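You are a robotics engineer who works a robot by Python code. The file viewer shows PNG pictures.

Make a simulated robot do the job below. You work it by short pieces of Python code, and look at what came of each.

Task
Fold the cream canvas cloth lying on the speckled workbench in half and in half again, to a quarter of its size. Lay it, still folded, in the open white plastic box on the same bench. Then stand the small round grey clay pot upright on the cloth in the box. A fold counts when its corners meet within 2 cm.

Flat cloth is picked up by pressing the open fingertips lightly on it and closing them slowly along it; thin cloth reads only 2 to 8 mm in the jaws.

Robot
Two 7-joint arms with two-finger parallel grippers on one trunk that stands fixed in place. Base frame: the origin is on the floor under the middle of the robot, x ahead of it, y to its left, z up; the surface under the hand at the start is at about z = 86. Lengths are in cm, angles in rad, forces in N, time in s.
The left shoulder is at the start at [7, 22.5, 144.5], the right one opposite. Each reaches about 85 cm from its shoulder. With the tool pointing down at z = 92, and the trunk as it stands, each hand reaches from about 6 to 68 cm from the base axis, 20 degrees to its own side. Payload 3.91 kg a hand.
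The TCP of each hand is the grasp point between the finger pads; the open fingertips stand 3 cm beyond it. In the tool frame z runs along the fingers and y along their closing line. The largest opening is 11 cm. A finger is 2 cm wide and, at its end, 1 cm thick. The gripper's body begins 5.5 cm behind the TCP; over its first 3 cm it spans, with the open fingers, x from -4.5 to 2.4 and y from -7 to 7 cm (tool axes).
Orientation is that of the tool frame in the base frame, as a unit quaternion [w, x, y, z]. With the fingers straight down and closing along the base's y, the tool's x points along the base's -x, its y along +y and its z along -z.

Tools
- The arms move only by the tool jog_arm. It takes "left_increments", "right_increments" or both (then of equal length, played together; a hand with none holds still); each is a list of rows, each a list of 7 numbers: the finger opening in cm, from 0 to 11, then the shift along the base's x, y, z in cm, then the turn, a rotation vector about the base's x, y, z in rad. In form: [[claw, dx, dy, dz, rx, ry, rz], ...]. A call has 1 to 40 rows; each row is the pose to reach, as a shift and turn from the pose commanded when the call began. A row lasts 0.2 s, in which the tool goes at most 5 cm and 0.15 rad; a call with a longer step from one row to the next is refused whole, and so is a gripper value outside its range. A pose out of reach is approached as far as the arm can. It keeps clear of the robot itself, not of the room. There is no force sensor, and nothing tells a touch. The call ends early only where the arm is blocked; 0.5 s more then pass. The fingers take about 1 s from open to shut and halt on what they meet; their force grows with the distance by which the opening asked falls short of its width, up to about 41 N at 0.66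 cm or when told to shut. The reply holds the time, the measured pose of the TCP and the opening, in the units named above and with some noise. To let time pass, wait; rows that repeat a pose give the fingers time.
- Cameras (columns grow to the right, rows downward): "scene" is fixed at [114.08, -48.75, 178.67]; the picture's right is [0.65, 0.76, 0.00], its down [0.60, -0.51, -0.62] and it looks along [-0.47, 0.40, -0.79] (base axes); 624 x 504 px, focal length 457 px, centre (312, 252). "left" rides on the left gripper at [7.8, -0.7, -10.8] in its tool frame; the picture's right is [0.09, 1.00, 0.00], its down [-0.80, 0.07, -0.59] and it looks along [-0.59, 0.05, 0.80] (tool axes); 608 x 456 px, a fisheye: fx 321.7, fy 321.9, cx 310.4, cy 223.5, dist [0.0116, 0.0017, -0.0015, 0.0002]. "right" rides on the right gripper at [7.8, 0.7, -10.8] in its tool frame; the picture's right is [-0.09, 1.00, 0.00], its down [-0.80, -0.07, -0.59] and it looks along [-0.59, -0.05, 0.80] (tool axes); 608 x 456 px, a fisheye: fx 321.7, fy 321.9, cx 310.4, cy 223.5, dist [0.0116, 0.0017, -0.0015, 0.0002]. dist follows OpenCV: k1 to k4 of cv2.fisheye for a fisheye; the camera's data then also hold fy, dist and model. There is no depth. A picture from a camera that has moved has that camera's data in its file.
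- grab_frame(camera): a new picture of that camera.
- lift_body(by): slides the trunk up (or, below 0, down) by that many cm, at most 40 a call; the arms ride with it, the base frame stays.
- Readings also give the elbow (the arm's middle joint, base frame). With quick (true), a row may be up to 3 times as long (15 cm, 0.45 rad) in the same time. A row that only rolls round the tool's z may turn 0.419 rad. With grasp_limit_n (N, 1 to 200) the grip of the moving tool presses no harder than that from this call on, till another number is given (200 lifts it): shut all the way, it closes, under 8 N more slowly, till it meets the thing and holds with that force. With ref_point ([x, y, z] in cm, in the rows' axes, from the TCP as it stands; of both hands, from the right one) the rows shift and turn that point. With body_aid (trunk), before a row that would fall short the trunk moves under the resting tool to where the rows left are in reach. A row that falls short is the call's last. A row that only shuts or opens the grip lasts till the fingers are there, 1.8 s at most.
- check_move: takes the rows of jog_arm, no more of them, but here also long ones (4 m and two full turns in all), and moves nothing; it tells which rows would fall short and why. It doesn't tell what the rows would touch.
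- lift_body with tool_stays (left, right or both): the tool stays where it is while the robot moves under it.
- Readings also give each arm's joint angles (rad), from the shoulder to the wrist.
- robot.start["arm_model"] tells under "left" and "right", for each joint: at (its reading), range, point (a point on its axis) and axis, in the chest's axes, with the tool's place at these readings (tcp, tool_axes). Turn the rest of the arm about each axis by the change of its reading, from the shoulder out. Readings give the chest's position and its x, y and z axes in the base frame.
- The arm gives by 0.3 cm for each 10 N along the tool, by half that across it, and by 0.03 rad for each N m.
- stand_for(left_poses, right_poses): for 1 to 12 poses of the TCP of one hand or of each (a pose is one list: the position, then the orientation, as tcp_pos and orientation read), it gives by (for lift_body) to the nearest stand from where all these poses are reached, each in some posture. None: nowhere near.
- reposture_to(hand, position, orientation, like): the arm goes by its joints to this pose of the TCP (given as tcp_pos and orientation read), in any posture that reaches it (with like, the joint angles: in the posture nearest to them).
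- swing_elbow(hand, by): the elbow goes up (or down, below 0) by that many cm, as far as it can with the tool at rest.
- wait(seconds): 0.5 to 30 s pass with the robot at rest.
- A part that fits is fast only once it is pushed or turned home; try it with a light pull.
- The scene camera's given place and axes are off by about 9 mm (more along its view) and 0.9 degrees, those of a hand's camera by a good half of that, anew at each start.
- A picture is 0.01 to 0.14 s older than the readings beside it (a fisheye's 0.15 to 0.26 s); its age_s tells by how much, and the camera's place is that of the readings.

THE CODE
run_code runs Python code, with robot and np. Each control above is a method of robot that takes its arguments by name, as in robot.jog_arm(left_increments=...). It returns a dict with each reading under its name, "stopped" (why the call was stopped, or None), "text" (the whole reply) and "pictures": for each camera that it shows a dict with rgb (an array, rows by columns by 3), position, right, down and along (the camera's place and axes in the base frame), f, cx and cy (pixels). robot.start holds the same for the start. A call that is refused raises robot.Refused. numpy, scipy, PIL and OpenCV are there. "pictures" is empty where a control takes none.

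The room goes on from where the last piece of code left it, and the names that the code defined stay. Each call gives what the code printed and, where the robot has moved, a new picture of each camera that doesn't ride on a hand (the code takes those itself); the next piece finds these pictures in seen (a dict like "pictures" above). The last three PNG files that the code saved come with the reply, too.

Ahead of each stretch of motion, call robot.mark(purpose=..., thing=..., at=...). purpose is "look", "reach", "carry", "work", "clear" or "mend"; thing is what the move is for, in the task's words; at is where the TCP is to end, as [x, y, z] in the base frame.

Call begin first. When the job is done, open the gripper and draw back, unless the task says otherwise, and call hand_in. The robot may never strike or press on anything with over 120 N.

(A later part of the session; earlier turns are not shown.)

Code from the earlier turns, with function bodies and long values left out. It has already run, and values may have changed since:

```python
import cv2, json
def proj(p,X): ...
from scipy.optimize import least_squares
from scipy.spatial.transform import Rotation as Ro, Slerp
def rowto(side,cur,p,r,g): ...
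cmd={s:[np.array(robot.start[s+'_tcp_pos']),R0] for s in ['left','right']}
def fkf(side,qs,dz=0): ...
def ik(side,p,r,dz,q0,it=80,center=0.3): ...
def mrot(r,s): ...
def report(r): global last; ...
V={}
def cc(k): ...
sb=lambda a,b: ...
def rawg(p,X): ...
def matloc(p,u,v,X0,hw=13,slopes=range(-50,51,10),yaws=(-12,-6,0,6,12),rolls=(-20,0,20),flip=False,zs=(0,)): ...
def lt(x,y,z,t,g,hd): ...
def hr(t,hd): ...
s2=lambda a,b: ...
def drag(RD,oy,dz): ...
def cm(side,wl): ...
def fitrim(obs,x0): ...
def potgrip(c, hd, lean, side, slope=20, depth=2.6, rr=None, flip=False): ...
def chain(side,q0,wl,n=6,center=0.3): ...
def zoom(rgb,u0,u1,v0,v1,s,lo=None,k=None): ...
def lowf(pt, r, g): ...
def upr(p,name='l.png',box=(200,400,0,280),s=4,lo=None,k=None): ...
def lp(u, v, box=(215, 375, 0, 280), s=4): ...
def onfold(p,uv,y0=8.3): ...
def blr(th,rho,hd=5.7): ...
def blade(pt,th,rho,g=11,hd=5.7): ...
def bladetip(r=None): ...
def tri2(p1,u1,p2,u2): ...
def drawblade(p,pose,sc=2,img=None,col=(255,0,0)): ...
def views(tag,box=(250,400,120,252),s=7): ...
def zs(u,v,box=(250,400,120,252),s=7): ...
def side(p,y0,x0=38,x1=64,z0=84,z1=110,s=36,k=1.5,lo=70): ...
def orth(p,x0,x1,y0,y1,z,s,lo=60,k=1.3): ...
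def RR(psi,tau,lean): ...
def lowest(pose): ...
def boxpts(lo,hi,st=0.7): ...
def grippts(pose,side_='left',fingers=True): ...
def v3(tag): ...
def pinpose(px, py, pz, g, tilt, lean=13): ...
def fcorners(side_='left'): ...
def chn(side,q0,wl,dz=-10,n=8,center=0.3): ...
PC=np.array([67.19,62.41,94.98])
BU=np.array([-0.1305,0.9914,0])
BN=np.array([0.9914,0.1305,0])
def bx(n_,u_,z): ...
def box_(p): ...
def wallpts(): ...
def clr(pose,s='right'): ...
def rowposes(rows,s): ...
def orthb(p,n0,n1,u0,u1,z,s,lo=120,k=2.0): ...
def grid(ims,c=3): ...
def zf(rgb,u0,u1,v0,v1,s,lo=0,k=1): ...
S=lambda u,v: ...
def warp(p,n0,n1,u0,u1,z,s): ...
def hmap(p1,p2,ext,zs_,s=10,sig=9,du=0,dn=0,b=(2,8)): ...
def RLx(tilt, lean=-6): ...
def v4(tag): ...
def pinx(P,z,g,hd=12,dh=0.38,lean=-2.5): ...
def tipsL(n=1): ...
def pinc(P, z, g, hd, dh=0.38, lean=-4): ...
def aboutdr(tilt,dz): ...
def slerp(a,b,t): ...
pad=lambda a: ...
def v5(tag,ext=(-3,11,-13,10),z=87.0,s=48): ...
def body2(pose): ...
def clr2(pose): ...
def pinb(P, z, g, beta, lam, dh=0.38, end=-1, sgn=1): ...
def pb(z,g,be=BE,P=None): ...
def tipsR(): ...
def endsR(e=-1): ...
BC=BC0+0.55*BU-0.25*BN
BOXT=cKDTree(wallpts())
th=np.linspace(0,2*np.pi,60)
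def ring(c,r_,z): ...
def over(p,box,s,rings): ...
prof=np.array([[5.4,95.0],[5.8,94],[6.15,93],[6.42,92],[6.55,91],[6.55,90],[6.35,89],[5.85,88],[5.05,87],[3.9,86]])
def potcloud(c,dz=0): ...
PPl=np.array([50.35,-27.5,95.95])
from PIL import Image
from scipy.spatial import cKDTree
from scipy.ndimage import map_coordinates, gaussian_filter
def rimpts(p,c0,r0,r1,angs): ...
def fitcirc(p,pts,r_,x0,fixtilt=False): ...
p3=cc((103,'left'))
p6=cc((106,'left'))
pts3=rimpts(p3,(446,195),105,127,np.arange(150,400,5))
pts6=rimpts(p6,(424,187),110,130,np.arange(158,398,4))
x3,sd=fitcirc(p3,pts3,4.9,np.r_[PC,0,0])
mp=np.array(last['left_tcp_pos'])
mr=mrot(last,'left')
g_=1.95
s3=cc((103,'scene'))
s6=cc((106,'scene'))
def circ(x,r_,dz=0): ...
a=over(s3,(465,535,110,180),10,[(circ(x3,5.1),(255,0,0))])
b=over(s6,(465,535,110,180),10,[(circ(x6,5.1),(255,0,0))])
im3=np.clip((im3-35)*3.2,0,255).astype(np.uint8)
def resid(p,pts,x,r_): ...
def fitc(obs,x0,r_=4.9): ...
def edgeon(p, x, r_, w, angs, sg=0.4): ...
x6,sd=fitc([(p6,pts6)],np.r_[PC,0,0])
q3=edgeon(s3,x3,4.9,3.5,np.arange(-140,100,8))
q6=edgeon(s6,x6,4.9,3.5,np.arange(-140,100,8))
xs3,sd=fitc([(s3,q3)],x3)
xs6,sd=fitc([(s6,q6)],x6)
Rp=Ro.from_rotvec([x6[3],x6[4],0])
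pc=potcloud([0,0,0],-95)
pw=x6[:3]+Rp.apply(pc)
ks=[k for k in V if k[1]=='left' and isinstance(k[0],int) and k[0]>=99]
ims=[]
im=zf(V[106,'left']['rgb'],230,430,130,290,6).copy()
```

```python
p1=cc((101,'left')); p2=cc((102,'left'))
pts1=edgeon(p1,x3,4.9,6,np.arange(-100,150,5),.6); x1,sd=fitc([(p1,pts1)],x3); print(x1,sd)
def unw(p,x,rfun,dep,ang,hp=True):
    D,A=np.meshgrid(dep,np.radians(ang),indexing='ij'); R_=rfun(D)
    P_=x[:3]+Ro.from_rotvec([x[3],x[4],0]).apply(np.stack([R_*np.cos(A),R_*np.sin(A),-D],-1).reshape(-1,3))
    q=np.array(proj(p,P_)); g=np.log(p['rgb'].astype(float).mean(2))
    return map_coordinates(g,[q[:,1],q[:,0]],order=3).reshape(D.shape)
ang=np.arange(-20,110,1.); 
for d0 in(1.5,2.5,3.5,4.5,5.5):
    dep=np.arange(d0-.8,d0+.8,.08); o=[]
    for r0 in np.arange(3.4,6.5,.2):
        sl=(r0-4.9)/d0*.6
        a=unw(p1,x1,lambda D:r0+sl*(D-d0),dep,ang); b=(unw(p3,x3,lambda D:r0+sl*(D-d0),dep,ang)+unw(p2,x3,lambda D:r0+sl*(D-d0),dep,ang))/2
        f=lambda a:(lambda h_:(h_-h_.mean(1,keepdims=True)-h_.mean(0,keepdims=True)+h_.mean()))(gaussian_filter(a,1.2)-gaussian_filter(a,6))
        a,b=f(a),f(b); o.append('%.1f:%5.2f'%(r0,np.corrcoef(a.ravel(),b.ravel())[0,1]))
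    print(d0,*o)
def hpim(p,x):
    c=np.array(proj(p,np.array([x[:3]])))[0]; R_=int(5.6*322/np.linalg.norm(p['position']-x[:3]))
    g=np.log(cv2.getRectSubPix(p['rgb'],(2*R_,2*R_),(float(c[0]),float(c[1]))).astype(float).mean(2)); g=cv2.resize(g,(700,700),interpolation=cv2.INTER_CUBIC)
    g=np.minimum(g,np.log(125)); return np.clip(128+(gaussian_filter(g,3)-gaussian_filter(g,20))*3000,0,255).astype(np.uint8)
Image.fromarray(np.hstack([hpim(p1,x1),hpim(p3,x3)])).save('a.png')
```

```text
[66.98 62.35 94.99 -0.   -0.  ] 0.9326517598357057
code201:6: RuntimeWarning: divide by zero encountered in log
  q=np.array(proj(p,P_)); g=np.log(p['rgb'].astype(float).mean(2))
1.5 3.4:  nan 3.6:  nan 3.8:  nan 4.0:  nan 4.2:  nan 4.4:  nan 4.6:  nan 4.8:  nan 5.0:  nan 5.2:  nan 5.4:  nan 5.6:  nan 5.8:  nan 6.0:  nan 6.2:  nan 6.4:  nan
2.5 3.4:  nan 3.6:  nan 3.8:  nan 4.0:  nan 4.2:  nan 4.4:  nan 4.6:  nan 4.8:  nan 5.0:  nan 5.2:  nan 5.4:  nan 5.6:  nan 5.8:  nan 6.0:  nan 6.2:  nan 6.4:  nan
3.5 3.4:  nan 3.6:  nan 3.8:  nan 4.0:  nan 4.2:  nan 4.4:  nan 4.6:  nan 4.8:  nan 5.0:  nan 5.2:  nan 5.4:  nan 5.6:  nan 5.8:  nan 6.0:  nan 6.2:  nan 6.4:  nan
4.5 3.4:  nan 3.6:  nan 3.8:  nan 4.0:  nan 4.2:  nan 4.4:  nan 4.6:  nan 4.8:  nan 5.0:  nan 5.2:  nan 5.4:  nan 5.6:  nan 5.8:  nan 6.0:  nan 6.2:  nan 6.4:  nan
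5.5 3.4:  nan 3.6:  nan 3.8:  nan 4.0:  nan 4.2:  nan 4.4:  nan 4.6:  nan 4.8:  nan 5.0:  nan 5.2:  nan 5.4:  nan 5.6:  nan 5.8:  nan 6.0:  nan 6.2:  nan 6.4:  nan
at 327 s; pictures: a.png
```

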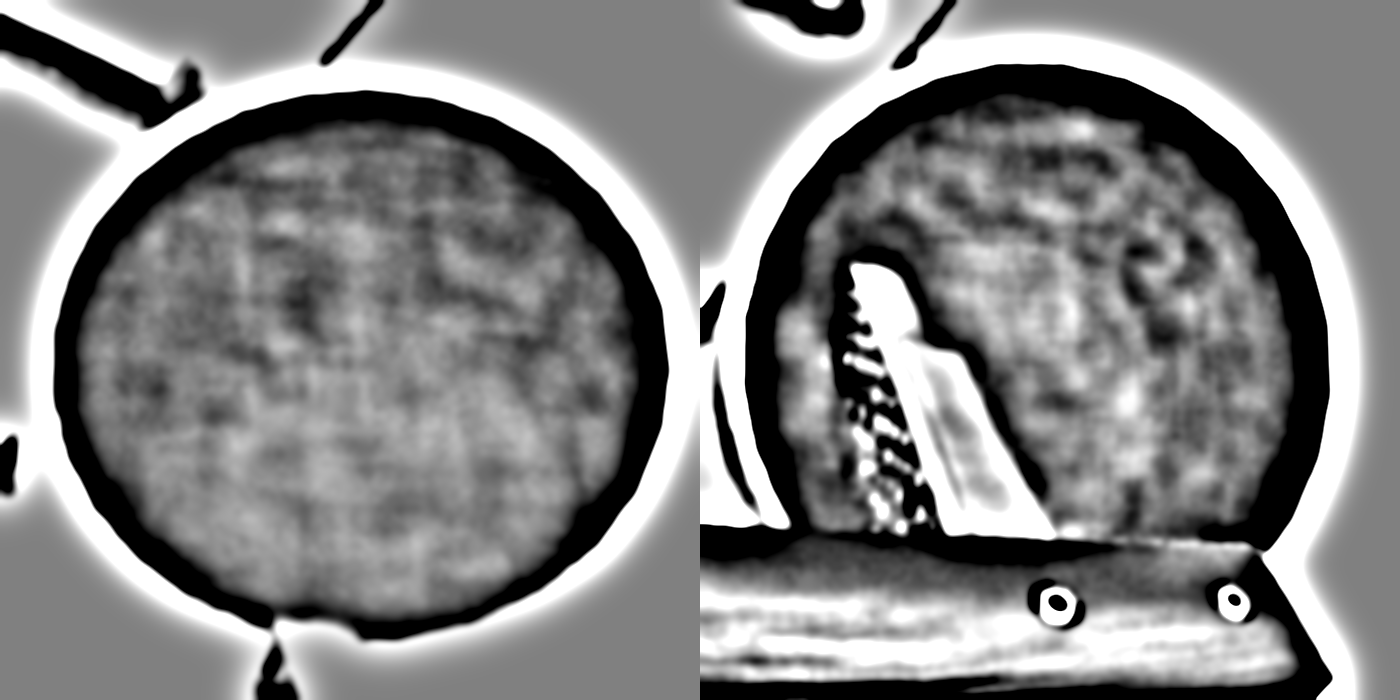

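```python
def unw(p,x,rfun,dep,ang):
    D,A=np.meshgrid(dep,np.radians(ang),indexing='ij'); R_=rfun(D)
    P_=x[:3]+Ro.from_rotvec([x[3],x[4],0]).apply(np.stack([R_*np.cos(A),R_*np.sin(A),-D],-1).reshape(-1,3))
    q=np.array(proj(p,P_)); g=np.log(p['rgb'].astype(float).mean(2)+1)
    return map_coordinates(g,[q[:,1],q[:,0]],order=1).reshape(D.shape)
ang=np.arange(-20,100,1.); 
for d0 in(2.,3,4,5,6):
    dep=np.arange(d0-.9,d0+.9,.08); o=[]
    for r0 in np.arange(3.4,6.7,.2):
        sl=(r0-4.9)/d0*.4
        a=unw(p1,x1,lambda D:r0+sl*(D-d0),dep,ang); b=(unw(p3,x3,lambda D:r0+sl*(D-d0),dep,ang)+unw(p2,x3,lambda D:r0+sl*(D-d0),dep,ang))/2
        f=lambda a:(lambda h_:(h_-h_.mean(1,keepdims=True)-h_.mean(0,keepdims=True)+h_.mean()))(gaussian_filter(a,1.2)-gaussian_filter(a,6))
        a,b=f(a),f(b); o.append('%.1f:%5.2f'%(r0,np.corrcoef(a.ravel(),b.ravel())[0,1]))
    print(d0,*o)
dep=np.arange(.3,7.5,.04); ang=np.arange(-60,130,.4)
out=[]
for rf in (lambda D:4.9-.2*D, lambda D:np.interp(D,95-prof[:,1],prof[:,0])-.5):
    row=[]
    for p,x in((p1,x1),(p3,x3)):
        a=unw(p,x,rf,dep,ang); row.append(cv2.resize(np.clip(128+(gaussian_filter(a,2)-gaussian_filter(a,16))*3000,0,255).astype(np.uint8),None,fx=1.6,fy=1.6))
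    out.append(np.vstack(row))
Image.fromarray(np.hstack(out)).save('a.png')
```

```text
2.0 3.4:-0.00 3.6:-0.01 3.8: 0.03 4.0: 0.12 4.2: 0.24 4.4: 0.22 4.6: 0.02 4.8:-0.21 5.0:-0.11 5.2: 0.02 5.4: 0.19 5.6:-0.43 5.8:-0.25 6.0:-0.14 6.2: 0.05 6.4: 0.19 6.6: 0.08
3 3.4: 0.08 3.6: 0.08 3.8: 0.04 4.0: 0.07 4.2: 0.16 4.4: 0.26 4.6: 0.19 4.8: 0.08 5.0:-0.13 5.2:-0.35 5.4:-0.30 5.6:-0.15 5.8:-0.24 6.0:-0.26 6.2:-0.25 6.4:-0.07 6.6: 0.00
4 3.4: 0.19 3.6: 0.21 3.8: 0.18 4.0: 0.14 4.2: 0.20 4.4: 0.19 4.6: 0.08 4.8: 0.10 5.0: 0.03 5.2:-0.08 5.4:-0.14 5.6:-0.29 5.8:-0.29 6.0:-0.21 6.2:-0.25 6.4:-0.17 6.6:-0.17
5 3.4: 0.19 3.6: 0.22 3.8: 0.19 4.0: 0.12 4.2: 0.11 4.4: 0.24 4.6: 0.27 4.8: 0.09 5.0:-0.00 5.2:-0.04 5.4:-0.11 5.6:-0.13 5.8:-0.10 6.0:-0.25 6.2:-0.14 6.4:-0.23 6.6:-0.08
6 3.4: 0.22 3.6: 0.19 3.8: 0.12 4.0:-0.01 4.2:-0.09 4.4:-0.13 4.6:-0.02 4.8: 0.19 5.0: 0.16 5.2: 0.02 5.4:-0.03 5.6:-0.09 5.8:-0.08 6.0:-0.01 6.2: 0.05 6.4:-0.06 6.6: 0.02
at 327 s; pictures: a.png
```

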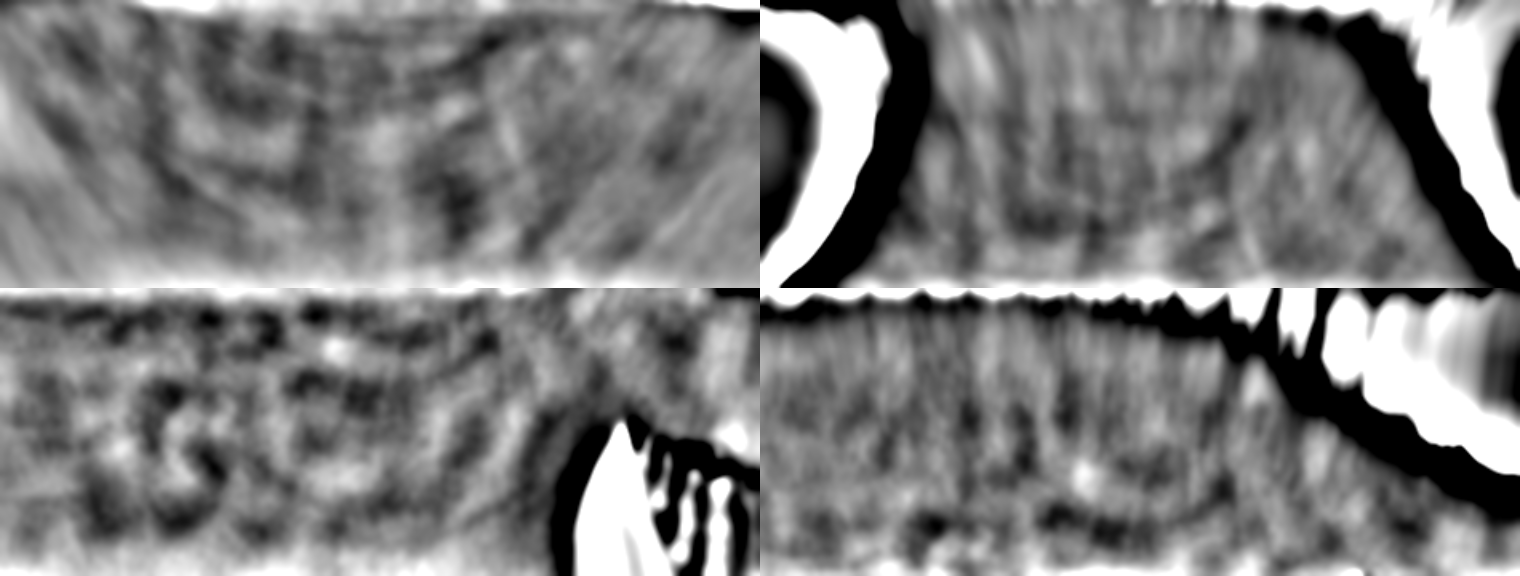

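```python
def pg(c,hd,lean,slope=-9,depth=4.8,rr=5.95,along=.5):
    H=np.array([np.cos(np.radians(hd)),np.sin(np.radians(hd)),0]); N=np.array([-H[1],H[0],0])
    dn=np.array([0,0,-1])*np.cos(np.radians(slope))+N*np.sin(np.radians(slope))
    z=dn*np.cos(np.radians(lean))+H*np.sin(np.radians(lean)); x=H*np.cos(np.radians(lean))-dn*np.sin(np.radians(lean)); y=np.cross(z,x)
    tip=np.array(c)+N*rr+dn*depth+H*depth*np.tan(np.radians(lean))*along
    return tip-3*z,Ro.from_matrix(np.stack([x,y,z],1))
PC2=np.array([67.0,62.7,95.0]); q0=np.array(last['left_joint angles'])
print(fkf('left',q0,-10)[0],last['left_tcp_pos'])
for dz in(-10,-15,-20,-25,-30):
  for hd in(35,50,65,80,95,110,125):
    for lean in range(0,46,3):
        P_,r_=pg(PC2,hd,lean)
        x,e,m,el=ik('left',P_,r_,dz,q0,it=60)
        if e<.05 and x[3]>.4 and m>.12:
            print(dz,hd,lean,x,'m %.2f'%m,el); break
```

```text
[63.28 65.66 95.68] [63.65, 65.65, 94.96]
-10 50 42 [ 1.1   0.84 -1.66  0.47 -0.41 -0.09 -0.88] m 0.44 [ 26.2   43.36 124.61]
-10 65 39 [ 1.14  0.78 -1.63  0.45 -0.59 -0.26 -0.68] m 0.42 [ 27.65  42.09 124.93]
-15 35 39 [ 1.23  0.89 -1.75  0.43 -0.47  0.2  -1.1 ] m 0.39 [ 26.24  44.42 122.35]
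-15 50 33 [ 1.28  0.87 -1.69  0.46 -0.67  0.03 -0.94] m 0.43 [ 26.94  44.05 123.23]
-15 65 30 [ 1.3   0.82 -1.66  0.44 -0.81 -0.11 -0.71] m 0.41 [ 28.14  42.95 123.46]
-15 80 33 [ 1.29  0.75 -1.59  0.43 -0.89 -0.34 -0.48] m 0.40 [ 29.33  41.48 122.95]
-15 95 24 [ 1.02  0.67 -0.38  0.4  -0.63 -1.07 -1.14] m 0.37 [ 28.34  40.5  118.43]
-20 35 36 [ 1.37  0.95 -1.73  0.5  -0.65  0.18 -1.18] m 0.46 [ 25.71  45.62 120.38]
-20 50 30 [ 1.41  0.9  -1.71  0.49 -0.83  0.04 -0.98] m 0.46 [ 26.83  44.78 121.04]
-20 65 27 [ 1.43  0.86 -1.69  0.48 -0.95 -0.08 -0.74] m 0.44 [ 27.94  43.78 121.29]
-20 80 27 [ 1.43  0.78 -1.66  0.43 -1.04 -0.22 -0.49] m 0.40 [ 29.46  42.14 121.12]
-20 95 45 [ 1.26  0.67 -1.27  0.41 -0.95 -0.9  -0.41] m 0.38 [ 30.69  39.62 117.61]
-20 110 18 [ 1.08  0.64 -0.17  0.43 -0.62 -1.32 -1.04] m 0.39 [ 29.36  40.01 114.74]
-25 35 33 [ 1.52  0.93 -1.79  0.45 -0.82  0.23 -1.23] m 0.42 [ 26.47  45.3  118.05]
-25 50 27 [ 1.56  0.87 -1.83  0.42 -0.96  0.14 -1.  ] m 0.38 [ 27.91  44.03 118.76]
-25 65 24 [ 1.57  0.82 -1.82  0.41 -1.06  0.04 -0.75] m 0.38 [ 28.83  43.11 119.07]
-25 80 24 [ 1.57  0.77 -1.76  0.4  -1.15 -0.11 -0.49] m 0.32 [ 29.83  42.   118.98]
-25 95 39 [ 1.44  0.7  -1.45  0.43 -1.17 -0.7  -0.27] m 0.29 [ 31.    40.31 116.58]
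-25 110 18 [ 1.18  0.67 -0.19  0.42 -0.82 -1.39 -0.89] m 0.39 [ 29.77  40.68 112.24]
-25 125 12 [ 1.17  0.61 -0.04  0.42 -0.56 -1.5  -0.92] m 0.38 [ 30.53  39.48 111.76]
-30 35 33 [ 1.64  0.95 -1.8   0.48 -0.92  0.2  -1.27] m 0.44 [ 26.1   45.64 115.4 ]
-30 50 27 [ 1.68  0.87 -1.86  0.43 -1.05  0.13 -1.02] m 0.39 [ 27.72  44.16 116.21]
-30 65 24 [ 1.69  0.82 -1.87  0.42 -1.15  0.05 -0.76] m 0.32 [ 28.72  43.12 116.59]
-30 80 24 [ 1.69  0.77 -1.84  0.41 -1.23 -0.09 -0.49] m 0.23 [ 29.76  41.97 116.58]
-30 95 36 [ 1.58  0.71 -1.55  0.42 -1.29 -0.6  -0.24] m 0.18 [ 31.13  40.37 114.67]
-30 110 18 [ 1.27  0.67 -0.15  0.43 -0.91 -1.49 -0.85] m 0.39 [ 30.17  40.87 109.28]
-30 125 12 [ 1.27  0.62 -0.04  0.4  -0.69 -1.58 -0.83] m 0.37 [ 30.94  39.85 109.23]
at 327 s; pictures: none, as the robot has not moved
```

```python
seeds=[q0,np.array([1.1,.67,-.2,.45,-.6,-1.3,-1.]),np.array([1.3,.7,-2.5,.45,-.6,.6,-.6]),np.array([1.1,.67,.3,.45,0,-1.3,-1.5])]
for dz in(-10,-15,-20,-25):
  for hd in(20,35,50,65,80,95,110,125):
    for si,sd_ in enumerate(seeds[1:]):
      for lean in range(0,40,3):
        P_,r_=pg(PC2,hd,lean)
        x,e,m,el=ik('left',P_,r_,dz,sd_,it=50)
        if e<.05 and x[3]>.33 and m>.12:
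            print(dz,hd,si,lean,x,'m %.2f'%m,el); break
for hd,lean in((35,38),(35,30),(50,30),(65,27),(80,21),(95,21),(110,18),(125,12)):
    P_,r_=pg(PC2,hd,lean)
    print(hd,lean,robot.check_move(left_increments=[list(rowto('left',cmd['left'],P_,r_,4))])['text'][:330], '|',robot.stand_for(left_poses=[list(P_)+list(np.roll(r_.as_quat(),1))])['text'][:100])
```

```text
-10 50 0 39 [ 0.86  0.76 -0.61  0.4  -0.46 -0.39 -1.72] m 0.36 [ 25.1   42.39 121.13]
-10 50 1 39 [ 1.16  0.8  -1.83  0.41 -0.44  0.03 -0.77] m 0.37 [ 27.3   42.55 125.15]
-10 50 2 36 [ 0.82  0.68 -0.12  0.37 -0.37 -0.57 -2.17] m 0.34 [ 25.44  41.13 119.84]
-10 65 0 27 [ 0.89  0.63 -0.04  0.33 -0.31 -0.81 -2.08] m 0.30 [ 27.04  40.12 120.72]
-10 65 1 36 [ 1.2   0.73 -1.83  0.38 -0.62 -0.09 -0.55] m 0.35 [ 28.83  41.07 125.52]
-10 65 2 27 [ 0.87  0.62  0.01  0.35 -0.27 -0.83 -2.14] m 0.32 [ 26.92  39.91 120.29]
-10 80 0 24 [ 0.9   0.6  -0.08  0.35 -0.25 -0.94 -1.85] m 0.32 [ 27.71  39.25 120.62]
-10 80 2 24 [ 0.88  0.58 -0.01  0.38 -0.18 -0.97 -1.94] m 0.34 [ 27.61  38.9  120.06]
-10 95 2 30 [ 0.92  0.53 -0.24  0.34 -0.02 -1.04 -1.65] m 0.31 [ 28.96  37.16 120.18]
-15 35 1 36 [ 1.28  0.82 -1.97  0.33 -0.45  0.35 -0.96] m 0.30 [ 27.66  43.13 122.49]
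-15 35 2 39 [ 0.89  0.76 -0.1   0.35 -0.57 -0.48 -2.35] m 0.31 [ 25.24  42.96 117.23]
-15 50 0 27 [ 0.95  0.71  0.03  0.34 -0.51 -0.82 -2.28] m 0.30 [ 26.69  41.97 117.87]
-15 50 1 30 [ 1.33  0.79 -1.95  0.35 -0.66  0.23 -0.8 ] m 0.32 [ 28.61  42.47 123.52]
-15 50 2 27 [ 0.93  0.7   0.07  0.36 -0.49 -0.84 -2.32] m 0.32 [ 26.57  41.82 117.44]
-15 65 0 21 [ 0.95  0.68  0.04  0.37 -0.47 -0.99 -2.05] m 0.34 [ 27.2   41.3  117.64]
-15 65 1 27 [ 1.36  0.74 -1.95  0.34 -0.8   0.14 -0.57] m 0.31 [ 29.72  41.31 123.88]
-15 65 2 21 [ 0.93  0.66  0.1   0.41 -0.42 -1.02 -2.12] m 0.38 [ 27.05  40.99 116.94]
-15 80 0 15 [ 0.98  0.62  0.13  0.37 -0.33 -1.14 -1.97] m 0.34 [ 28.14  40.19 117.57]
-15 80 1 30 [ 1.36  0.69 -1.88  0.36 -0.9  -0.08 -0.34] m 0.33 [ 30.58  40.17 123.71]
-15 80 2 15 [ 0.96  0.61  0.16  0.39 -0.28 -1.16 -2.02] m 0.36 [ 28.1   39.96 117.19]
-15 95 0 12 [ 0.99  0.6   0.12  0.38 -0.28 -1.22 -1.74] m 0.35 [ 28.69  39.48 117.53]
-15 95 2 9 [ 1.02  0.57  0.21  0.33 -0.11 -1.23 -1.95] m 0.30 [ 29.33  39.07 118.15]
-15 110 0 9 [ 1.02  0.56  0.12  0.35 -0.14 -1.27 -1.6 ] m 0.31 [ 29.66  38.49 117.97]
-15 110 2 9 [ 1.02  0.54  0.15  0.36 -0.06 -1.28 -1.68] m 0.33 [ 29.74  38.18 117.71]
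-20 35 0 36 [ 1.04  0.86 -0.47  0.38 -0.79 -0.41 -2.01] m 0.35 [ 25.33  44.66 115.86]
-20 35 1 33 [ 1.42  0.87 -1.94  0.39 -0.65  0.34 -1.08] m 0.36 [ 27.45  44.15 120.73]
-20 35 2 33 [ 0.99  0.77  0.03  0.36 -0.67 -0.73 -2.42] m 0.33 [ 25.95  43.47 114.37]
-20 50 0 21 [ 1.06  0.7   0.19  0.33 -0.47 -1.07 -2.45] m 0.30 [ 27.72  42.08 115.06]
-20 50 1 27 [ 1.47  0.81 -1.97  0.37 -0.81  0.27 -0.86] m 0.33 [ 28.73  43.   121.43]
-20 50 2 21 [ 1.06  0.7   0.19  0.33 -0.47 -1.07 -2.46] m 0.30 [ 27.71  42.06 115.01]
-20 65 0 15 [ 1.06  0.67  0.2   0.36 -0.42 -1.2  -2.23] m 0.33 [ 28.19  41.44 114.8 ]
-20 65 1 24 [ 1.49  0.77 -1.97  0.37 -0.93  0.18 -0.63] m 0.33 [ 29.64  42.04 121.8 ]
-20 65 2 15 [ 1.05  0.67  0.21  0.37 -0.41 -1.21 -2.25] m 0.34 [ 28.18  41.37 114.65]
-20 80 0 9 [ 1.07  0.64  0.24  0.37 -0.31 -1.31 -2.08] m 0.33 [ 28.86  40.69 114.83]
-20 80 1 24 [ 1.49  0.71 -1.97  0.35 -1.02  0.08 -0.36] m 0.32 [ 30.76  40.67 121.81]
-20 80 2 9 [ 1.07  0.63  0.25  0.38 -0.3  -1.31 -2.1 ] m 0.34 [ 28.86  40.6  114.69]
-20 95 0 3 [ 1.09  0.61  0.29  0.36 -0.22 -1.38 -1.93] m 0.33 [ 29.39  40.1  114.96]
-20 95 2 3 [ 1.09  0.6   0.3   0.37 -0.19 -1.38 -1.95] m 0.34 [ 29.42  39.98 114.81]
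-20 110 0 0 [ 1.07  0.6   0.29  0.4  -0.34 -1.4  -1.54] m 0.37 [ 29.29  39.88 114.36]
-20 110 2 0 [ 1.04  0.57  0.33  0.45 -0.18 -1.43 -1.69] m 0.42 [ 29.43  39.17 113.5 ]
-20 125 0 0 [ 1.06  0.59  0.23  0.42 -0.42 -1.4  -1.16] m 0.38 [ 29.51  39.48 114.16]
-20 125 2 0 [ 1.01  0.52  0.29  0.52 -0.05 -1.45 -1.5 ] m 0.48 [ 29.81  37.94 112.52]
-25 20 1 39 [ 1.5   0.9  -2.    0.37 -0.55  0.53 -1.26] m 0.33 [ 26.88  44.87 117.16]
-25 35 0 30 [ 1.12  0.8   0.01  0.34 -0.77 -0.86 -2.38] m 0.30 [ 26.62  44.02 112.18]
-25 35 1 30 [ 1.57  0.84 -2.08  0.34 -0.77  0.45 -1.08] m 0.31 [ 28.37  43.56 118.4 ]
-25 35 2 30 [ 1.08  0.79  0.1   0.38 -0.74 -0.91 -2.44] m 0.35 [ 26.5   43.8  111.29]
-25 50 0 18 [ 1.16  0.71  0.22  0.33 -0.48 -1.22 -2.49] m 0.30 [ 28.32  42.38 112.31]
-25 50 1 27 [ 1.59  0.87 -1.92  0.45 -0.93  0.19 -0.94] m 0.41 [ 27.78  44.16 119.12]
-25 50 2 18 [ 1.16  0.71  0.22  0.33 -0.48 -1.22 -2.49] m 0.30 [ 28.32  42.37 112.29]
-25 65 0 12 [ 1.16  0.69  0.23  0.36 -0.43 -1.34 -2.27] m 0.33 [ 28.78  41.78 112.06]
-25 65 1 24 [ 1.6   0.82 -1.93  0.44 -1.04  0.1  -0.68] m 0.41 [ 28.76  43.19 119.51]
-25 65 2 12 [ 1.15  0.68  0.23  0.37 -0.42 -1.34 -2.28] m 0.33 [ 28.78  41.75 111.97]
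-25 80 0 6 [ 1.17  0.66  0.26  0.37 -0.35 -1.43 -2.09] m 0.33 [ 29.29  41.18 112.01]
-25 80 1 21 [ 1.62  0.7  -2.12  0.33 -1.11  0.23 -0.37] m 0.30 [ 31.08  40.45 119.54]
-25 80 2 6 [ 1.16  0.65  0.27  0.38 -0.33 -1.44 -2.1 ] m 0.34 [ 29.3   41.11 111.88]
-25 95 0 0 [ 1.17  0.64  0.32  0.38 -0.32 -1.49 -1.87] m 0.34 [ 29.58  40.76 111.86]
-25 95 1 33 [ 1.56  0.63 -1.93  0.35 -1.2  -0.21 -0.11] m 0.26 [ 32.35  38.57 118.45]
-25 95 2 0 [ 1.16  0.63  0.33  0.4  -0.27 -1.5  -1.91] m 0.36 [ 29.63  40.58 111.57]
-25 110 0 0 [ 1.14  0.64  0.28  0.42 -0.57 -1.49 -1.34] m 0.39 [ 29.37  40.76 111.27]
-25 110 2 0 [ 1.06  0.57  0.35  0.56 -0.24 -1.56 -1.64] m 0.45 [ 29.58  39.26 108.95]
-25 125 0 0 [ 1.14  0.62  0.22  0.44 -0.63 -1.49 -0.98] m 0.40 [ 29.72  40.26 111.11]
-25 125 2 0 [ 1.03  0.53  0.29  0.62 -0.06 -1.58 -1.49] m 0.43 [ 30.    38.05 108.03]
35 38 every row is in reach | by: -20.0
35 30 left hand would fall short: row 1 (row 1: joint 3 at its end (1 is at the shoulder); short by 0.6 cm and 0.122 rad; the last pose is in reach with the trunk moved by -5.0 cm; with body_aid the robot looks for a place from which the rows are in reach) | by: None
50 30 every row is in reach | by: -20.0
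65 27 every row is in reach | by: -20.0
80 21 every row is in reach | by: -20.0
95 21 every row is in reach | by: -20.0
110 18 every row is in reach | by: -20.0
125 12 left hand would fall short: row 1 (row 1: the arm is stretched; short by 3.1 cm and 0.768 rad; the last pose is in reach with the trunk moved by -5.0 cm; with body_aid the robot looks for a place from which the rows are in reach) | by: None
at 327 s; pictures: scene
```

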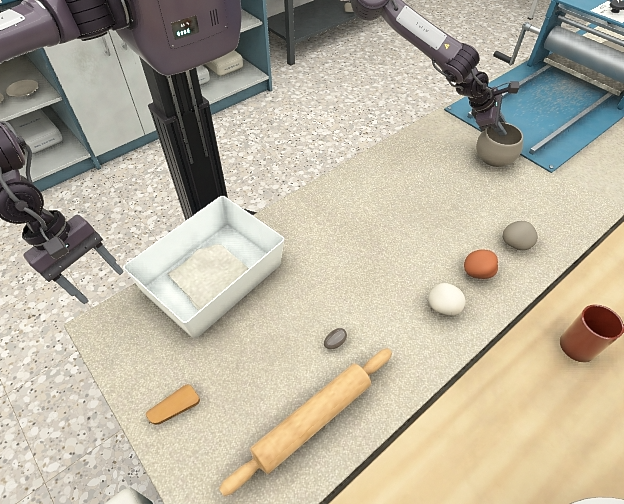

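```python
def potcloud2(c,Rp=None):
    dd=np.arange(0,9.01,.2); ro=np.interp(dd,95-prof[:,1],prof[:,0]); a=np.linspace(0,2*np.pi,150); L=[]
    for d_,r0 in zip(dd,ro):
        for r_ in([r0,4.9-.2*d_] if 0<d_<7.5 else [r0,5.15,4.9] if d_==0 else [r0]):
            L.append(np.stack([r_*np.cos(a),r_*np.sin(a),np.full_like(a,-d_)],1))
    L=np.vstack(L)
    return np.array(c)+(Rp.apply(L) if Rp is not None else L)
POT=cKDTree(potcloud2(PC2))
print(PPl,BC,BN,BU)
for dz in(-15,-20):
  for hd,lean in((80,15),(90,12),(100,10)):
    P_,r_=pg(PC2,hd,lean); x,e,m,el=ik('left',P_,r_,dz,seeds[3],it=80); print('dz',dz,hd,lean,'pick',x,'%.2f %.2f'%(e,m),el)
    for hp in(hd-84,hd-65):
        wl=[pg(PC2+[0,0,4],hd,lean),pg([62,15,108],(hd+hp)/2,lean),pg(PPl+[0,0,11],hp,lean),pg(PPl,hp,lean)]
        o=chn('left',x,wl,dz=dz); print('   hp',hp,[(round(a[1],2),round(a[2],2)) for a in o],o[-1][0],o[-1][3],'box clr %.1f'%BOXT.query(grippts((*wl[-1],5.5)))[0].min(), [np.round(a[3][2]) for a in o])
print(robot.check_move(right_increments=[[6.85,0,0,10,0,0,0]])['text'])
```

```text
[ 50.35 -27.5   95.95] [ 49.98 -26.09   0.  ] [0.99 0.13 0.  ] [-0.13  0.99  0.  ]
dz -15 80 15 pick [ 0.96  0.61  0.16  0.4  -0.27 -1.16 -2.03] 0.00 0.36 [ 28.1   39.92 117.12]
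   hp -4 [(np.float64(0.0), np.float64(0.39)), (np.float64(0.0), np.float64(0.07)), (np.float64(7.34), np.float64(0.0)), (np.float64(6.75), np.float64(0.0))] [ 0.66 -0.4  -0.7   0.99 -0.57 -1.41 -1.8 ] [ 24.77   9.53 108.97] box clr 2.0 [np.float64(117.0), np.float64(104.0), np.float64(109.0), np.float64(109.0)]
   hp 15 [(np.float64(0.0), np.float64(0.39)), (np.float64(0.0), np.float64(0.05)), (np.float64(5.56), np.float64(0.0)), (np.float64(5.02), np.float64(0.0))] [ 0.6  -0.4  -0.84  1.06 -0.24 -1.51 -1.7 ] [ 23.34   9.35 107.93] box clr 3.0 [np.float64(117.0), np.float64(104.0), np.float64(109.0), np.float64(108.0)]
dz -15 90 12 pick [ 0.98  0.59  0.18  0.39 -0.19 -1.22 -1.94] 0.00 0.36 [ 28.67  39.3  117.25]
   hp 6 [(np.float64(0.0), np.float64(0.38)), (np.float64(0.0), np.float64(0.03)), (np.float64(7.71), np.float64(0.0)), (np.float64(7.23), np.float64(0.0))] [ 0.61 -0.4  -0.71  1.02 -0.39 -1.49 -1.81] [ 23.74   9.52 108.13] box clr 2.5 [np.float64(117.0), np.float64(104.0), np.float64(109.0), np.float64(108.0)]
   hp 25 [(np.float64(0.0), np.float64(0.38)), (np.float64(0.0), np.float64(0.0)), (np.float64(7.03), np.float64(0.0)), (np.float64(6.58), np.float64(0.0))] [ 0.59 -0.4  -0.84  1.04 -0.16 -1.55 -1.59] [ 23.18   9.35 107.81] box clr 3.1 [np.float64(117.0), np.float64(104.0), np.float64(109.0), np.float64(108.0)]
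dz -15 100 10 pick [ 0.99  0.56  0.18  0.39 -0.12 -1.26 -1.82] 0.00 0.35 [ 29.16  38.73 117.34]
   hp 16 [(np.float64(0.0), np.float64(0.38)), (np.float64(0.17), np.float64(0.0)), (np.float64(7.95), np.float64(0.0)), (np.float64(7.52), np.float64(0.0))] [ 0.59 -0.4  -0.74  1.03 -0.26 -1.54 -1.74] [ 23.2    9.48 107.74] box clr 3.1 [np.float64(117.0), np.float64(104.0), np.float64(109.0), np.float64(108.0)]
   hp 35 [(np.float64(0.0), np.float64(0.38)), (np.float64(0.76), np.float64(0.0)), (np.float64(8.32), np.float64(0.0)), (np.float64(7.92), np.float64(0.0))] [ 0.59 -0.4  -0.85  1.02 -0.12 -1.59 -1.45] [ 23.16   9.33 107.8 ] box clr 2.2 [np.float64(117.0), np.float64(105.0), np.float64(110.0), np.float64(108.0)]
dz -20 80 15 pick [ 0.96  0.65  0.17  0.53 -0.48 -1.28 -1.85] 0.00 0.49 [ 27.51  40.85 112.48]
   hp -4 [(np.float64(0.0), np.float64(0.5)), (np.float64(0.98), np.float64(0.0)), (np.float64(9.16), np.float64(0.0)), (np.float64(8.65), np.float64(0.0))] [ 0.61 -0.4  -0.66  1.13 -0.3  -1.57 -2.1 ] [ 23.76   9.59 103.1 ] box clr 2.0 [np.float64(114.0), np.float64(101.0), np.float64(105.0), np.float64(103.0)]
   hp 15 [(np.float64(0.0), np.float64(0.5)), (np.float64(1.62), np.float64(0.0)), (np.float64(7.4), np.float64(0.0)), (np.float64(6.86), np.float64(0.0))] [ 0.61 -0.4  -0.83  1.16 -0.03 -1.63 -1.9 ] [ 23.5    9.36 103.05] box clr 3.0 [np.float64(114.0), np.float64(101.0), np.float64(106.0), np.float64(103.0)]
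dz -20 90 12 pick [ 0.96  0.62  0.19  0.54 -0.39 -1.35 -1.76] 0.00 0.50 [ 28.03  40.13 112.3 ]
   hp 6 [(np.float64(0.0), np.float64(0.51)), (np.float64(2.29), np.float64(0.0)), (np.float64(9.29), np.float64(0.0)), (np.float64(8.83), np.float64(0.0))] [ 0.59 -0.4  -0.7   1.13 -0.12 -1.63 -2.06] [ 23.44   9.53 102.89] box clr 2.5 [np.float64(114.0), np.float64(101.0), np.float64(106.0), np.float64(103.0)]
   hp 25 [(np.float64(0.0), np.float64(0.51)), (np.float64(2.94), np.float64(0.0)), (np.float64(8.65), np.float64(0.0)), (np.float64(8.17), np.float64(0.0))] [ 0.61 -0.4  -0.85  1.13  0.05 -1.68 -1.79] [ 23.57   9.34 103.1 ] box clr 3.1 [np.float64(114.0), np.float64(101.0), np.float64(106.0), np.float64(103.0)]
dz -20 100 10 pick [ 0.97  0.59  0.2   0.55 -0.29 -1.41 -1.68] 0.00 0.52 [ 28.46  39.39 112.01]
   hp 16 [(np.float64(0.0), np.float64(0.52)), (np.float64(3.28), np.float64(0.0)), (np.float64(9.42), np.float64(0.0)), (np.float64(8.98), np.float64(0.0))] [ 0.59 -0.4  -0.75  1.13 -0.01 -1.66 -1.97] [ 23.33   9.46 102.85] box clr 3.1 [np.float64(113.0), np.float64(101.0), np.float64(106.0), np.float64(103.0)]
   hp 35 [(np.float64(0.0), np.float64(0.52)), (np.float64(3.91), np.float64(0.0)), (np.float64(9.82), np.float64(0.0)), (np.float64(9.37), np.float64(0.0))] [ 0.62 -0.4  -0.86  1.11  0.1  -1.71 -1.65] [ 23.69   9.32 103.21] box clr 2.2 [np.float64(113.0), np.float64(101.0), np.float64(107.0), np.float64(103.0)]
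every row is in reach
at 327 s; pictures: scene
```

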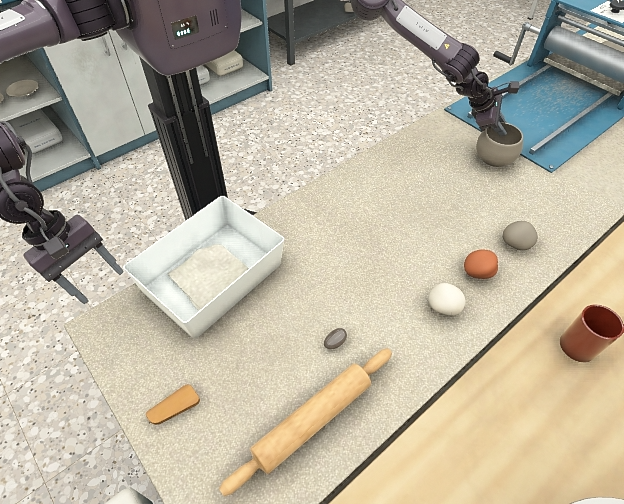

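```python
def chk(wl,s='left'):
    return robot.check_move(**{s+'_increments':[list(rowto(s,cmd[s],p,r,4)) for p,r in wl]})['text']
up=(cmd['left'][0]-4.5*cmd['left'][1].apply([0,0,1]),cmd['left'][1])
for hd,lean in((65,24),(70,20),(80,18),(80,15),(90,15),(90,12),(100,12),(100,9)):
    for hp in(hd-100,hd-84,hd-70):
        wl=[up,pg(PC2+[0,0,6],hd,lean),pg(PC2,hd,lean),pg(PC2+[0,0,4],hd,lean),pg([62,15,108],(hd+hp)/2,lean),pg(PPl+[0,0,11],hp,lean),pg(PPl,hp,lean)]
        print(hd,lean,hp,chk(wl)[:260])
sO=np.array([1.3,-.2,-1.8,1.,-1.,0,-1.])
for dz in(-10,-15,-20):
    for hp,lean in((-15,20),(-4,15),(6,12),(20,12)):
        for zz in(0,11):
            x,e,m,el=ik('left',*pg(PPl+[0,0,zz],hp,lean),dz,sO,it=100); print(dz,hp,lean,zz,x,'%.2f %.2f'%(e,m),el)
```

```text
65 24 -35 every row is in reach
65 24 -19 every row is in reach
65 24 -5 every row is in reach
70 20 -30 left hand would fall short: row 7 (row 7: the arm would meet the robot's body; short by 2.2 cm and 0.0 rad; the last pose is in reach with the trunk moved by -5.0 cm; with body_aid the robot looks for a place from which the rows are in reach)
70 20 -14 every row is in reach
70 20 0 left hand would fall short: row 7 (row 7: the arm would meet the robot's body; short by 9.5 cm and 0.0 rad; no clear posture reaches the last pose from here; it does with the tool turned by [0.0, -0.262, 0.035] rad about the base axes; with body_aid the robot 
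80 18 -20 left hand would fall short: row 6, 7 (row 6: the arm would meet the robot's body; short by 35.4 cm and 0.75 rad; the last pose is in reach with the trunk moved by -5.0 cm; with body_aid the robot looks for a place from which the rows are in reach)
80 18 -4 left hand would fall short: row 6, 7 (row 6: the arm would meet the robot's body; short by 22.0 cm and 0.401 rad; the last pose is in reach with the trunk moved by -10.0 cm; with body_aid the robot looks for a place from which the rows are in reach)
80 18 10 left hand would fall short: row 6, 7 (row 6: the arm would meet the robot's body; short by 17.4 cm and 0.262 rad; no clear posture reaches the last pose from here; it does with the tool turned by [-0.14, -0.227, -0.035] rad about the base axes; with body_aid t
80 15 -20 left hand would fall short: row 6, 7 (row 6: the arm would meet the robot's body; short by 37.6 cm and 0.785 rad; no clear posture reaches the last pose from here; it does with the tool turned by [-0.087, -0.244, 0.035] rad about the base axes; with body_aid t
80 15 -4 left hand would fall short: row 6, 7 (row 6: the arm would meet the robot's body; short by 24.5 cm and 0.436 rad; no clear posture reaches the last pose from here; it does with the tool turned by [-0.017, -0.262, 0.035] rad about the base axes; with body_aid t
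80 15 10 left hand would fall short: row 6, 7 (row 6: the arm would meet the robot's body; short by 19.7 cm and 0.297 rad; no clear posture reaches the last pose from here; it does with the tool turned by [-0.14, -0.227, -0.017] rad about the base axes; with body_aid t
90 15 -10 left hand would fall short: row 6, 7 (row 6: the arm would meet the robot's body; short by 30.9 cm and 0.663 rad; no clear posture reaches the last pose from here; it does with the tool turned by [-0.052, -0.262, 0.035] rad about the base axes; with body_aid t
90 15 6 left hand would fall short: row 6, 7 (row 6: the arm would meet the robot's body; short by 21.7 cm and 0.401 rad; no clear posture reaches the last pose from here; it does with the tool turned by [-0.157, -0.209, -0.017] rad about the base axes; with body_aid 
90 15 20 left hand would fall short: row 6, 7 (row 6: the arm would meet the robot's body; short by 18.1 cm and 0.279 rad; no clear posture reaches the last pose from here; it does with the tool turned by [-0.105, -0.244, -0.017] rad about the base axes; with body_aid 
90 12 -10 left hand would fall short: row 6, 7 (row 6: the arm would meet the robot's body; short by 24.4 cm and 0.506 rad; no clear posture reaches the last pose from here; it does with the tool turned by [-0.052, -0.262, 0.035] rad about the base axes; with body_aid t
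90 12 6 left hand would fall short: row 6, 7 (row 6: the arm would meet the robot's body; short by 19.4 cm and 0.349 rad; no clear posture reaches the last pose from here; it does with the tool turned by [-0.157, -0.209, -0.017] rad about the base axes; with body_aid 
90 12 20 left hand would fall short: row 6, 7 (row 6: the arm would meet the robot's body; short by 16.8 cm and 0.262 rad; no clear posture reaches the last pose from here; it does with the tool turned by [-0.105, -0.244, -0.017] rad about the base axes; with body_aid 
100 12 0 left hand would fall short: row 6, 7 (row 6: the arm would meet the robot's body; short by 19.4 cm and 0.419 rad; no clear posture reaches the last pose from here; it does with the tool turned by [0.0, -0.262, 0.035] rad about the base axes; with body_aid the 
100 12 16 left hand would fall short: row 6, 7 (row 6: the arm would meet the robot's body; short by 16.5 cm and 0.297 rad; no clear posture reaches the last pose from here; it does with the tool turned by [-0.122, -0.227, -0.017] rad about the base axes; with body_aid 
100 12 30 left hand would fall short: row 6, 7 (row 6: the arm would meet the robot's body; short by 14.7 cm and 0.227 rad; no clear posture reaches the last pose from here; it does with the tool turned by [-0.209, -0.14, -0.052] rad about the base axes; with body_aid t
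100 9 0 left hand would fall short: row 6, 7 (row 6: the arm would meet the robot's body; short by 14.8 cm and 0.314 rad; no clear posture reaches the last pose from here; it does with the tool turned by [-0.175, -0.192, 0.0] rad about the base axes; with body_aid the
100 9 16 left hand would fall short: row 6, 7 (row 6: the arm would meet the robot's body; short by 13.5 cm and 0.244 rad; no clear posture reaches the last pose from here; it does with the tool turned by [-0.122, -0.227, 0.0] rad about the base axes; with body_aid the
100 9 30 left hand would fall short: row 6, 7 (row 6: the arm would meet the robot's body; short by 13.3 cm and 0.209 rad; no clear posture reaches the last pose from here; it does with the tool turned by [-0.227, -0.14, -0.035] rad about the base axes; with body_aid t
-10 -15 20 0 [ 1.   -0.33 -1.23  0.73 -0.94 -0.76 -1.24] 0.00 0.07 [ 30.77  10.96 120.12]
-10 -15 20 11 [ 1.51 -0.32 -1.67  0.93 -1.15 -0.21 -0.58] 0.00 0.08 [ 34.71  10.98 132.51]
-10 -4 15 0 [ 0.93 -0.38 -1.04  0.69 -0.95 -0.96 -1.2 ] 0.00 0.02 [ 29.36   9.63 119.03]
-10 -4 15 11 [ 1.57 -0.4  -1.75  0.86 -1.2  -0.08 -0.35] 0.00 0.01 [ 33.9    9.04 134.02]
-10 6 12 0 [ 0.86 -0.4  -0.93  0.7  -0.92 -1.11 -1.14] 0.76 0.00 [ 28.29   9.24 117.89]
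-10 6 12 11 [ 1.59 -0.4  -1.78  0.83 -1.23 -0.02 -0.15] 2.45 0.00 [ 33.84   8.92 134.68]
-10 20 12 0 [ 0.77 -0.4  -0.9   0.78 -0.79 -1.27 -1.03] 1.87 0.00 [ 26.72   9.27 116.03]
-10 20 12 11 [ 1.6  -0.4  -1.78  0.83 -1.29 -0.06  0.13] 5.49 0.00 [ 33.84   8.92 134.79]
-15 -15 20 0 [ 1.22 -0.32 -1.43  0.81 -1.11 -0.54 -0.9 ] 0.00 0.08 [ 33.21  11.05 120.18]
-15 -15 20 11 [ 1.7  -0.33 -1.76  1.   -1.14 -0.01 -0.44] 0.00 0.07 [ 34.55  10.89 132.78]
-15 -4 15 0 [ 1.24 -0.39 -1.42  0.71 -1.2  -0.53 -0.69] 0.00 0.01 [ 32.58   9.14 121.01]
-15 -4 15 11 [ 1.76 -0.4  -1.83  0.94 -1.18  0.12 -0.22] 0.00 0.00 [ 33.51   9.03 134.03]
-15 6 12 0 [ 1.24 -0.4  -1.4   0.66 -1.25 -0.54 -0.51] 2.38 0.00 [ 32.51   8.9  121.17]
-15 6 12 11 [ 1.78 -0.4  -1.86  0.92 -1.2   0.19 -0.04] 2.32 0.00 [ 33.36   8.96 134.64]
-15 20 12 0 [ 1.12 -0.4  -1.18  0.66 -1.29 -0.87 -0.37] 4.77 0.00 [ 31.54   9.01 118.51]
-15 20 12 11 [ 1.8  -0.4  -1.86  0.91 -1.26  0.17  0.24] 5.28 0.00 [ 33.29   8.96 135.01]
-20 -15 20 0 [ 1.46 -0.32 -1.64  0.91 -1.15 -0.26 -0.62] 0.00 0.08 [ 34.61  11.   121.35]
-20 -15 20 11 [ 1.88 -0.34 -1.82  1.04 -1.12  0.16 -0.35] 0.00 0.07 [ 33.56  10.74 132.31]
-20 -4 15 0 [ 1.52 -0.4  -1.72  0.84 -1.2  -0.13 -0.39] 0.00 0.01 [ 33.85   9.04 122.9 ]
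-20 -4 15 11 [ 1.93 -0.4  -1.88  0.98 -1.15  0.3  -0.15] 0.10 0.00 [ 32.37   8.97 133.34]
-20 6 12 0 [ 1.55 -0.4  -1.76  0.81 -1.24 -0.07 -0.18] 2.50 0.00 [ 33.82   8.91 123.58]
-20 6 12 11 [ 1.96 -0.4  -1.91  0.96 -1.17  0.37  0.04] 2.46 0.00 [ 32.14   8.99 134.  ]
-20 20 12 0 [ 1.55 -0.4  -1.76  0.81 -1.29 -0.11  0.1 ] 5.53 0.00 [ 33.82   8.91 123.62]
-20 20 12 11 [ 1.98 -0.4  -1.92  0.96 -1.22  0.36  0.31] 5.27 0.00 [ 31.9    8.99 134.6 ]
at 327 s; pictures: scene
```

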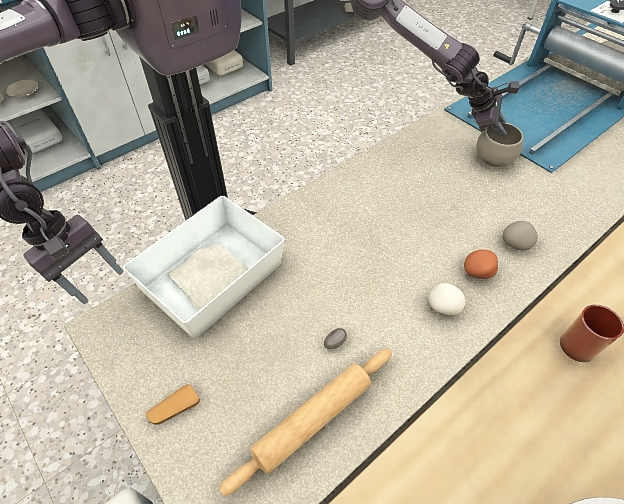

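```python
dd=np.arange(0,7.6,.06); aa=np.radians(np.arange(90-70,90+70,.7))
def surf(rf): 
    D,A=np.meshgrid(dd,aa,indexing='ij'); R_=rf(D); return np.stack([R_*np.cos(A),R_*np.sin(A),-D],-1).reshape(-1,3)
OUT=surf(lambda D:np.interp(D,95-prof[:,1],prof[:,0]))
INS={'cone':surf(lambda D:4.9-.2*D),'bowl':surf(lambda D:4.9-.1*D-.032*D*D),'cyl':surf(lambda D:4.25+.65*np.exp(-D/1.2)),'thin':surf(lambda D:np.interp(D,95-prof[:,1],prof[:,0])-.5)}
def gap(P_,r_,INN,Rp=None,piv=None):
    def tl(X):
        if Rp is not None: X=piv+Rp.apply(X-piv)
        t=r_.inv().apply(X-P_); return t[(np.abs(t[:,0])<1)&(t[:,2]<3)&(t[:,2]>-5)]
    i=tl(INN); o=tl(OUT); ki=np.argmax(i[:,1]); ko=np.argmin(o[:,1])
    return i[ki,1]-o[ko,1],i[ki],o[ko]
from scipy.optimize import minimize
def seat(P_,r_,INN,W,N=38):
    piv=P_+r_.apply([0,0,1.]); com=np.array([0,0,-5.2])
    def E(u):
        Rp=Ro.from_rotvec(r_.apply([u[0],0,u[1]])); return N*gap(P_,r_,INN,Rp,piv)[0]+W*(piv+Rp.apply(com-piv))[2]
    s=minimize(E,[0,0],method='Nelder-Mead',options=dict(initial_simplex=[[0,0],[.06,0],[0,.06]],xatol=.004,fatol=.02))
    Rp=Ro.from_rotvec(r_.apply([s.x[0],0,s.x[1]])); g,i,o=gap(P_,r_,INN,Rp,piv); ax=Rp.apply([0,0,1])
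    return 'tiltH %5.1f tiltN %5.1f yaw %5.1f g %.2f out(%.1f,%.1f)'%(np.degrees(-ax[1]),np.degrees(ax[0]),np.degrees(Rp.as_rotvec()[2]),g,o[0],o[2])
for lean,slope,depth,al in((26,-9,4.8,.5),(26,-14,4.8,.5),(26,-14,4.8,.25),(26,-9,4.8,0),(26,-14,5.4,.3),(26,-18,5.,.2)):
    P_,r_=pg([0,0,0],0,lean,slope,depth,6.,al); print(lean,slope,depth,al)
    for k,INN in INS.items(): print('   ',k,'g0 %.2f'%gap(P_,r_,INN)[0],' | '.join(seat(P_,r_,INN,W) for W in(4,10)))
```

```text
26 -9 4.8 0.5
    cone g0 3.12 tiltH  -8.6 tiltN   0.6 yaw   7.6 g 2.72 out(-0.5,3.0) | tiltH  -8.5 tiltN   0.6 yaw   7.5 g 2.73 out(-0.5,3.0)
    bowl g0 3.24 tiltH  -4.1 tiltN   0.7 yaw   6.1 g 2.96 out(-0.6,2.9) | tiltH   0.3 tiltN   0.5 yaw   3.1 g 3.07 out(-0.8,2.7)
    cyl g0 2.95 tiltH -12.0 tiltN   0.3 yaw   6.2 g 2.55 out(-0.2,2.1) | tiltH  -8.8 tiltN   0.4 yaw   4.4 g 2.60 out(-0.8,2.9)
    thin g0 2.89 tiltH -22.8 tiltN   0.1 yaw  -3.0 g 1.14 out(-0.6,1.0) | tiltH -16.2 tiltN  -0.1 yaw  -9.5 g 1.29 out(-1.0,0.7)
26 -14 4.8 0.5
    cone g0 3.28 tiltH -14.2 tiltN   1.0 yaw   8.3 g 2.71 out(-0.1,2.2) | tiltH -13.6 tiltN   1.0 yaw   7.8 g 2.72 out(-0.5,3.0)
    bowl g0 3.28 tiltH  -9.2 tiltN   1.0 yaw   6.0 g 2.94 out(-0.6,2.9) | tiltH  -6.7 tiltN   0.8 yaw   4.4 g 3.01 out(-0.7,2.8)
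    cyl g0 3.29 tiltH -18.1 tiltN   0.6 yaw   7.2 g 2.52 out(-0.2,2.2) | tiltH -13.8 tiltN   0.6 yaw   4.6 g 2.59 out(-0.8,2.9)
    thin g0 3.28 tiltH -27.4 tiltN   0.0 yaw  -3.0 g 1.11 out(-0.7,1.1) | tiltH -19.8 tiltN  -0.8 yaw -11.0 g 1.31 out(-1.0,0.9)
26 -14 4.8 0.25
    cone g0 3.56 tiltH -13.7 tiltN   0.3 yaw   2.1 g 2.70 out(-0.4,3.0) | tiltH -12.6 tiltN   0.2 yaw   1.3 g 2.73 out(-0.6,3.0)
    bowl g0 3.56 tiltH  -9.0 tiltN   0.1 yaw   0.3 g 2.95 out(-0.5,2.9) | tiltH  -8.4 tiltN   0.0 yaw   0.0 g 2.94 out(-0.6,2.9)
    cyl g0 3.58 tiltH -17.9 tiltN   0.1 yaw   0.9 g 2.52 out(-0.2,2.2) | tiltH -13.8 tiltN  -0.2 yaw  -1.4 g 2.59 out(-0.8,2.9)
    thin g0 3.56 tiltH -27.3 tiltN   0.0 yaw  -9.4 g 1.11 out(-0.7,1.1) | tiltH -19.6 tiltN  -1.3 yaw -17.9 g 1.30 out(-1.0,0.8)
26 -9 4.8 0
    cone g0 3.61 tiltH  -8.5 tiltN  -0.3 yaw  -4.0 g 2.72 out(-0.4,3.0) | tiltH  -3.4 tiltN  -0.9 yaw  -7.1 g 2.85 out(-0.6,2.8)
    bowl g0 3.61 tiltH  -3.3 tiltN  -0.7 yaw  -5.6 g 2.95 out(-0.5,2.9) | tiltH  -2.1 tiltN  -0.9 yaw  -6.4 g 2.98 out(-0.6,2.8)
    cyl g0 3.65 tiltH -11.6 tiltN  -0.3 yaw  -6.0 g 2.54 out(-0.2,2.1) | tiltH  -8.9 tiltN  -0.6 yaw  -7.5 g 2.58 out(-0.8,2.9)
    thin g0 3.61 tiltH -14.9 tiltN  -0.6 yaw -22.5 g 1.33 out(-1.0,0.8) | tiltH -14.6 tiltN  -0.7 yaw -22.8 g 1.34 out(-1.0,1.0)
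26 -14 5.4 0.3
    cone g0 3.65 tiltH -13.3 tiltN   0.4 yaw   3.0 g 2.87 out(-0.4,2.5) | tiltH  -7.6 tiltN  -0.2 yaw  -0.9 g 3.01 out(-0.5,2.2)
    bowl g0 3.65 tiltH  -5.8 tiltN   0.0 yaw   0.0 g 3.19 out(-0.5,2.2) | tiltH  -2.9 tiltN  -0.5 yaw  -2.1 g 3.26 out(-0.6,2.1)
    cyl g0 3.66 tiltH -15.6 tiltN   0.0 yaw   0.2 g 2.63 out(-0.2,1.5) | tiltH -13.3 tiltN  -0.2 yaw  -1.3 g 2.67 out(-0.7,2.3)
    thin g0 3.65 tiltH -26.8 tiltN  -0.0 yaw  -7.8 g 1.25 out(-0.5,0.6) | tiltH -20.6 tiltN  -0.9 yaw -14.8 g 1.35 out(-1.0,0.3)
26 -18 5.0 0.2
    cone g0 4.01 tiltH -17.7 tiltN   0.2 yaw   1.0 g 2.74 out(-0.5,2.9) | tiltH -13.9 tiltN  -0.3 yaw  -1.4 g 2.84 out(-0.5,2.8)
    bowl g0 4.01 tiltH -12.5 tiltN  -0.2 yaw  -1.0 g 2.98 out(-0.5,2.7) | tiltH  -9.4 tiltN  -0.7 yaw  -3.0 g 3.07 out(-0.7,2.6)
    cyl g0 4.01 tiltH -21.7 tiltN  -0.0 yaw  -0.3 g 2.53 out(-0.1,2.2) | tiltH -17.7 tiltN  -0.5 yaw  -2.9 g 2.59 out(-0.7,2.8)
    thin g0 4.01 tiltH -31.9 tiltN  -0.2 yaw  -9.6 g 1.10 out(-0.1,0.2) | tiltH -23.4 tiltN  -2.1 yaw -19.3 g 1.30 out(-1.0,0.8)
at 327 s; pictures: none, as the robot has not moved
```

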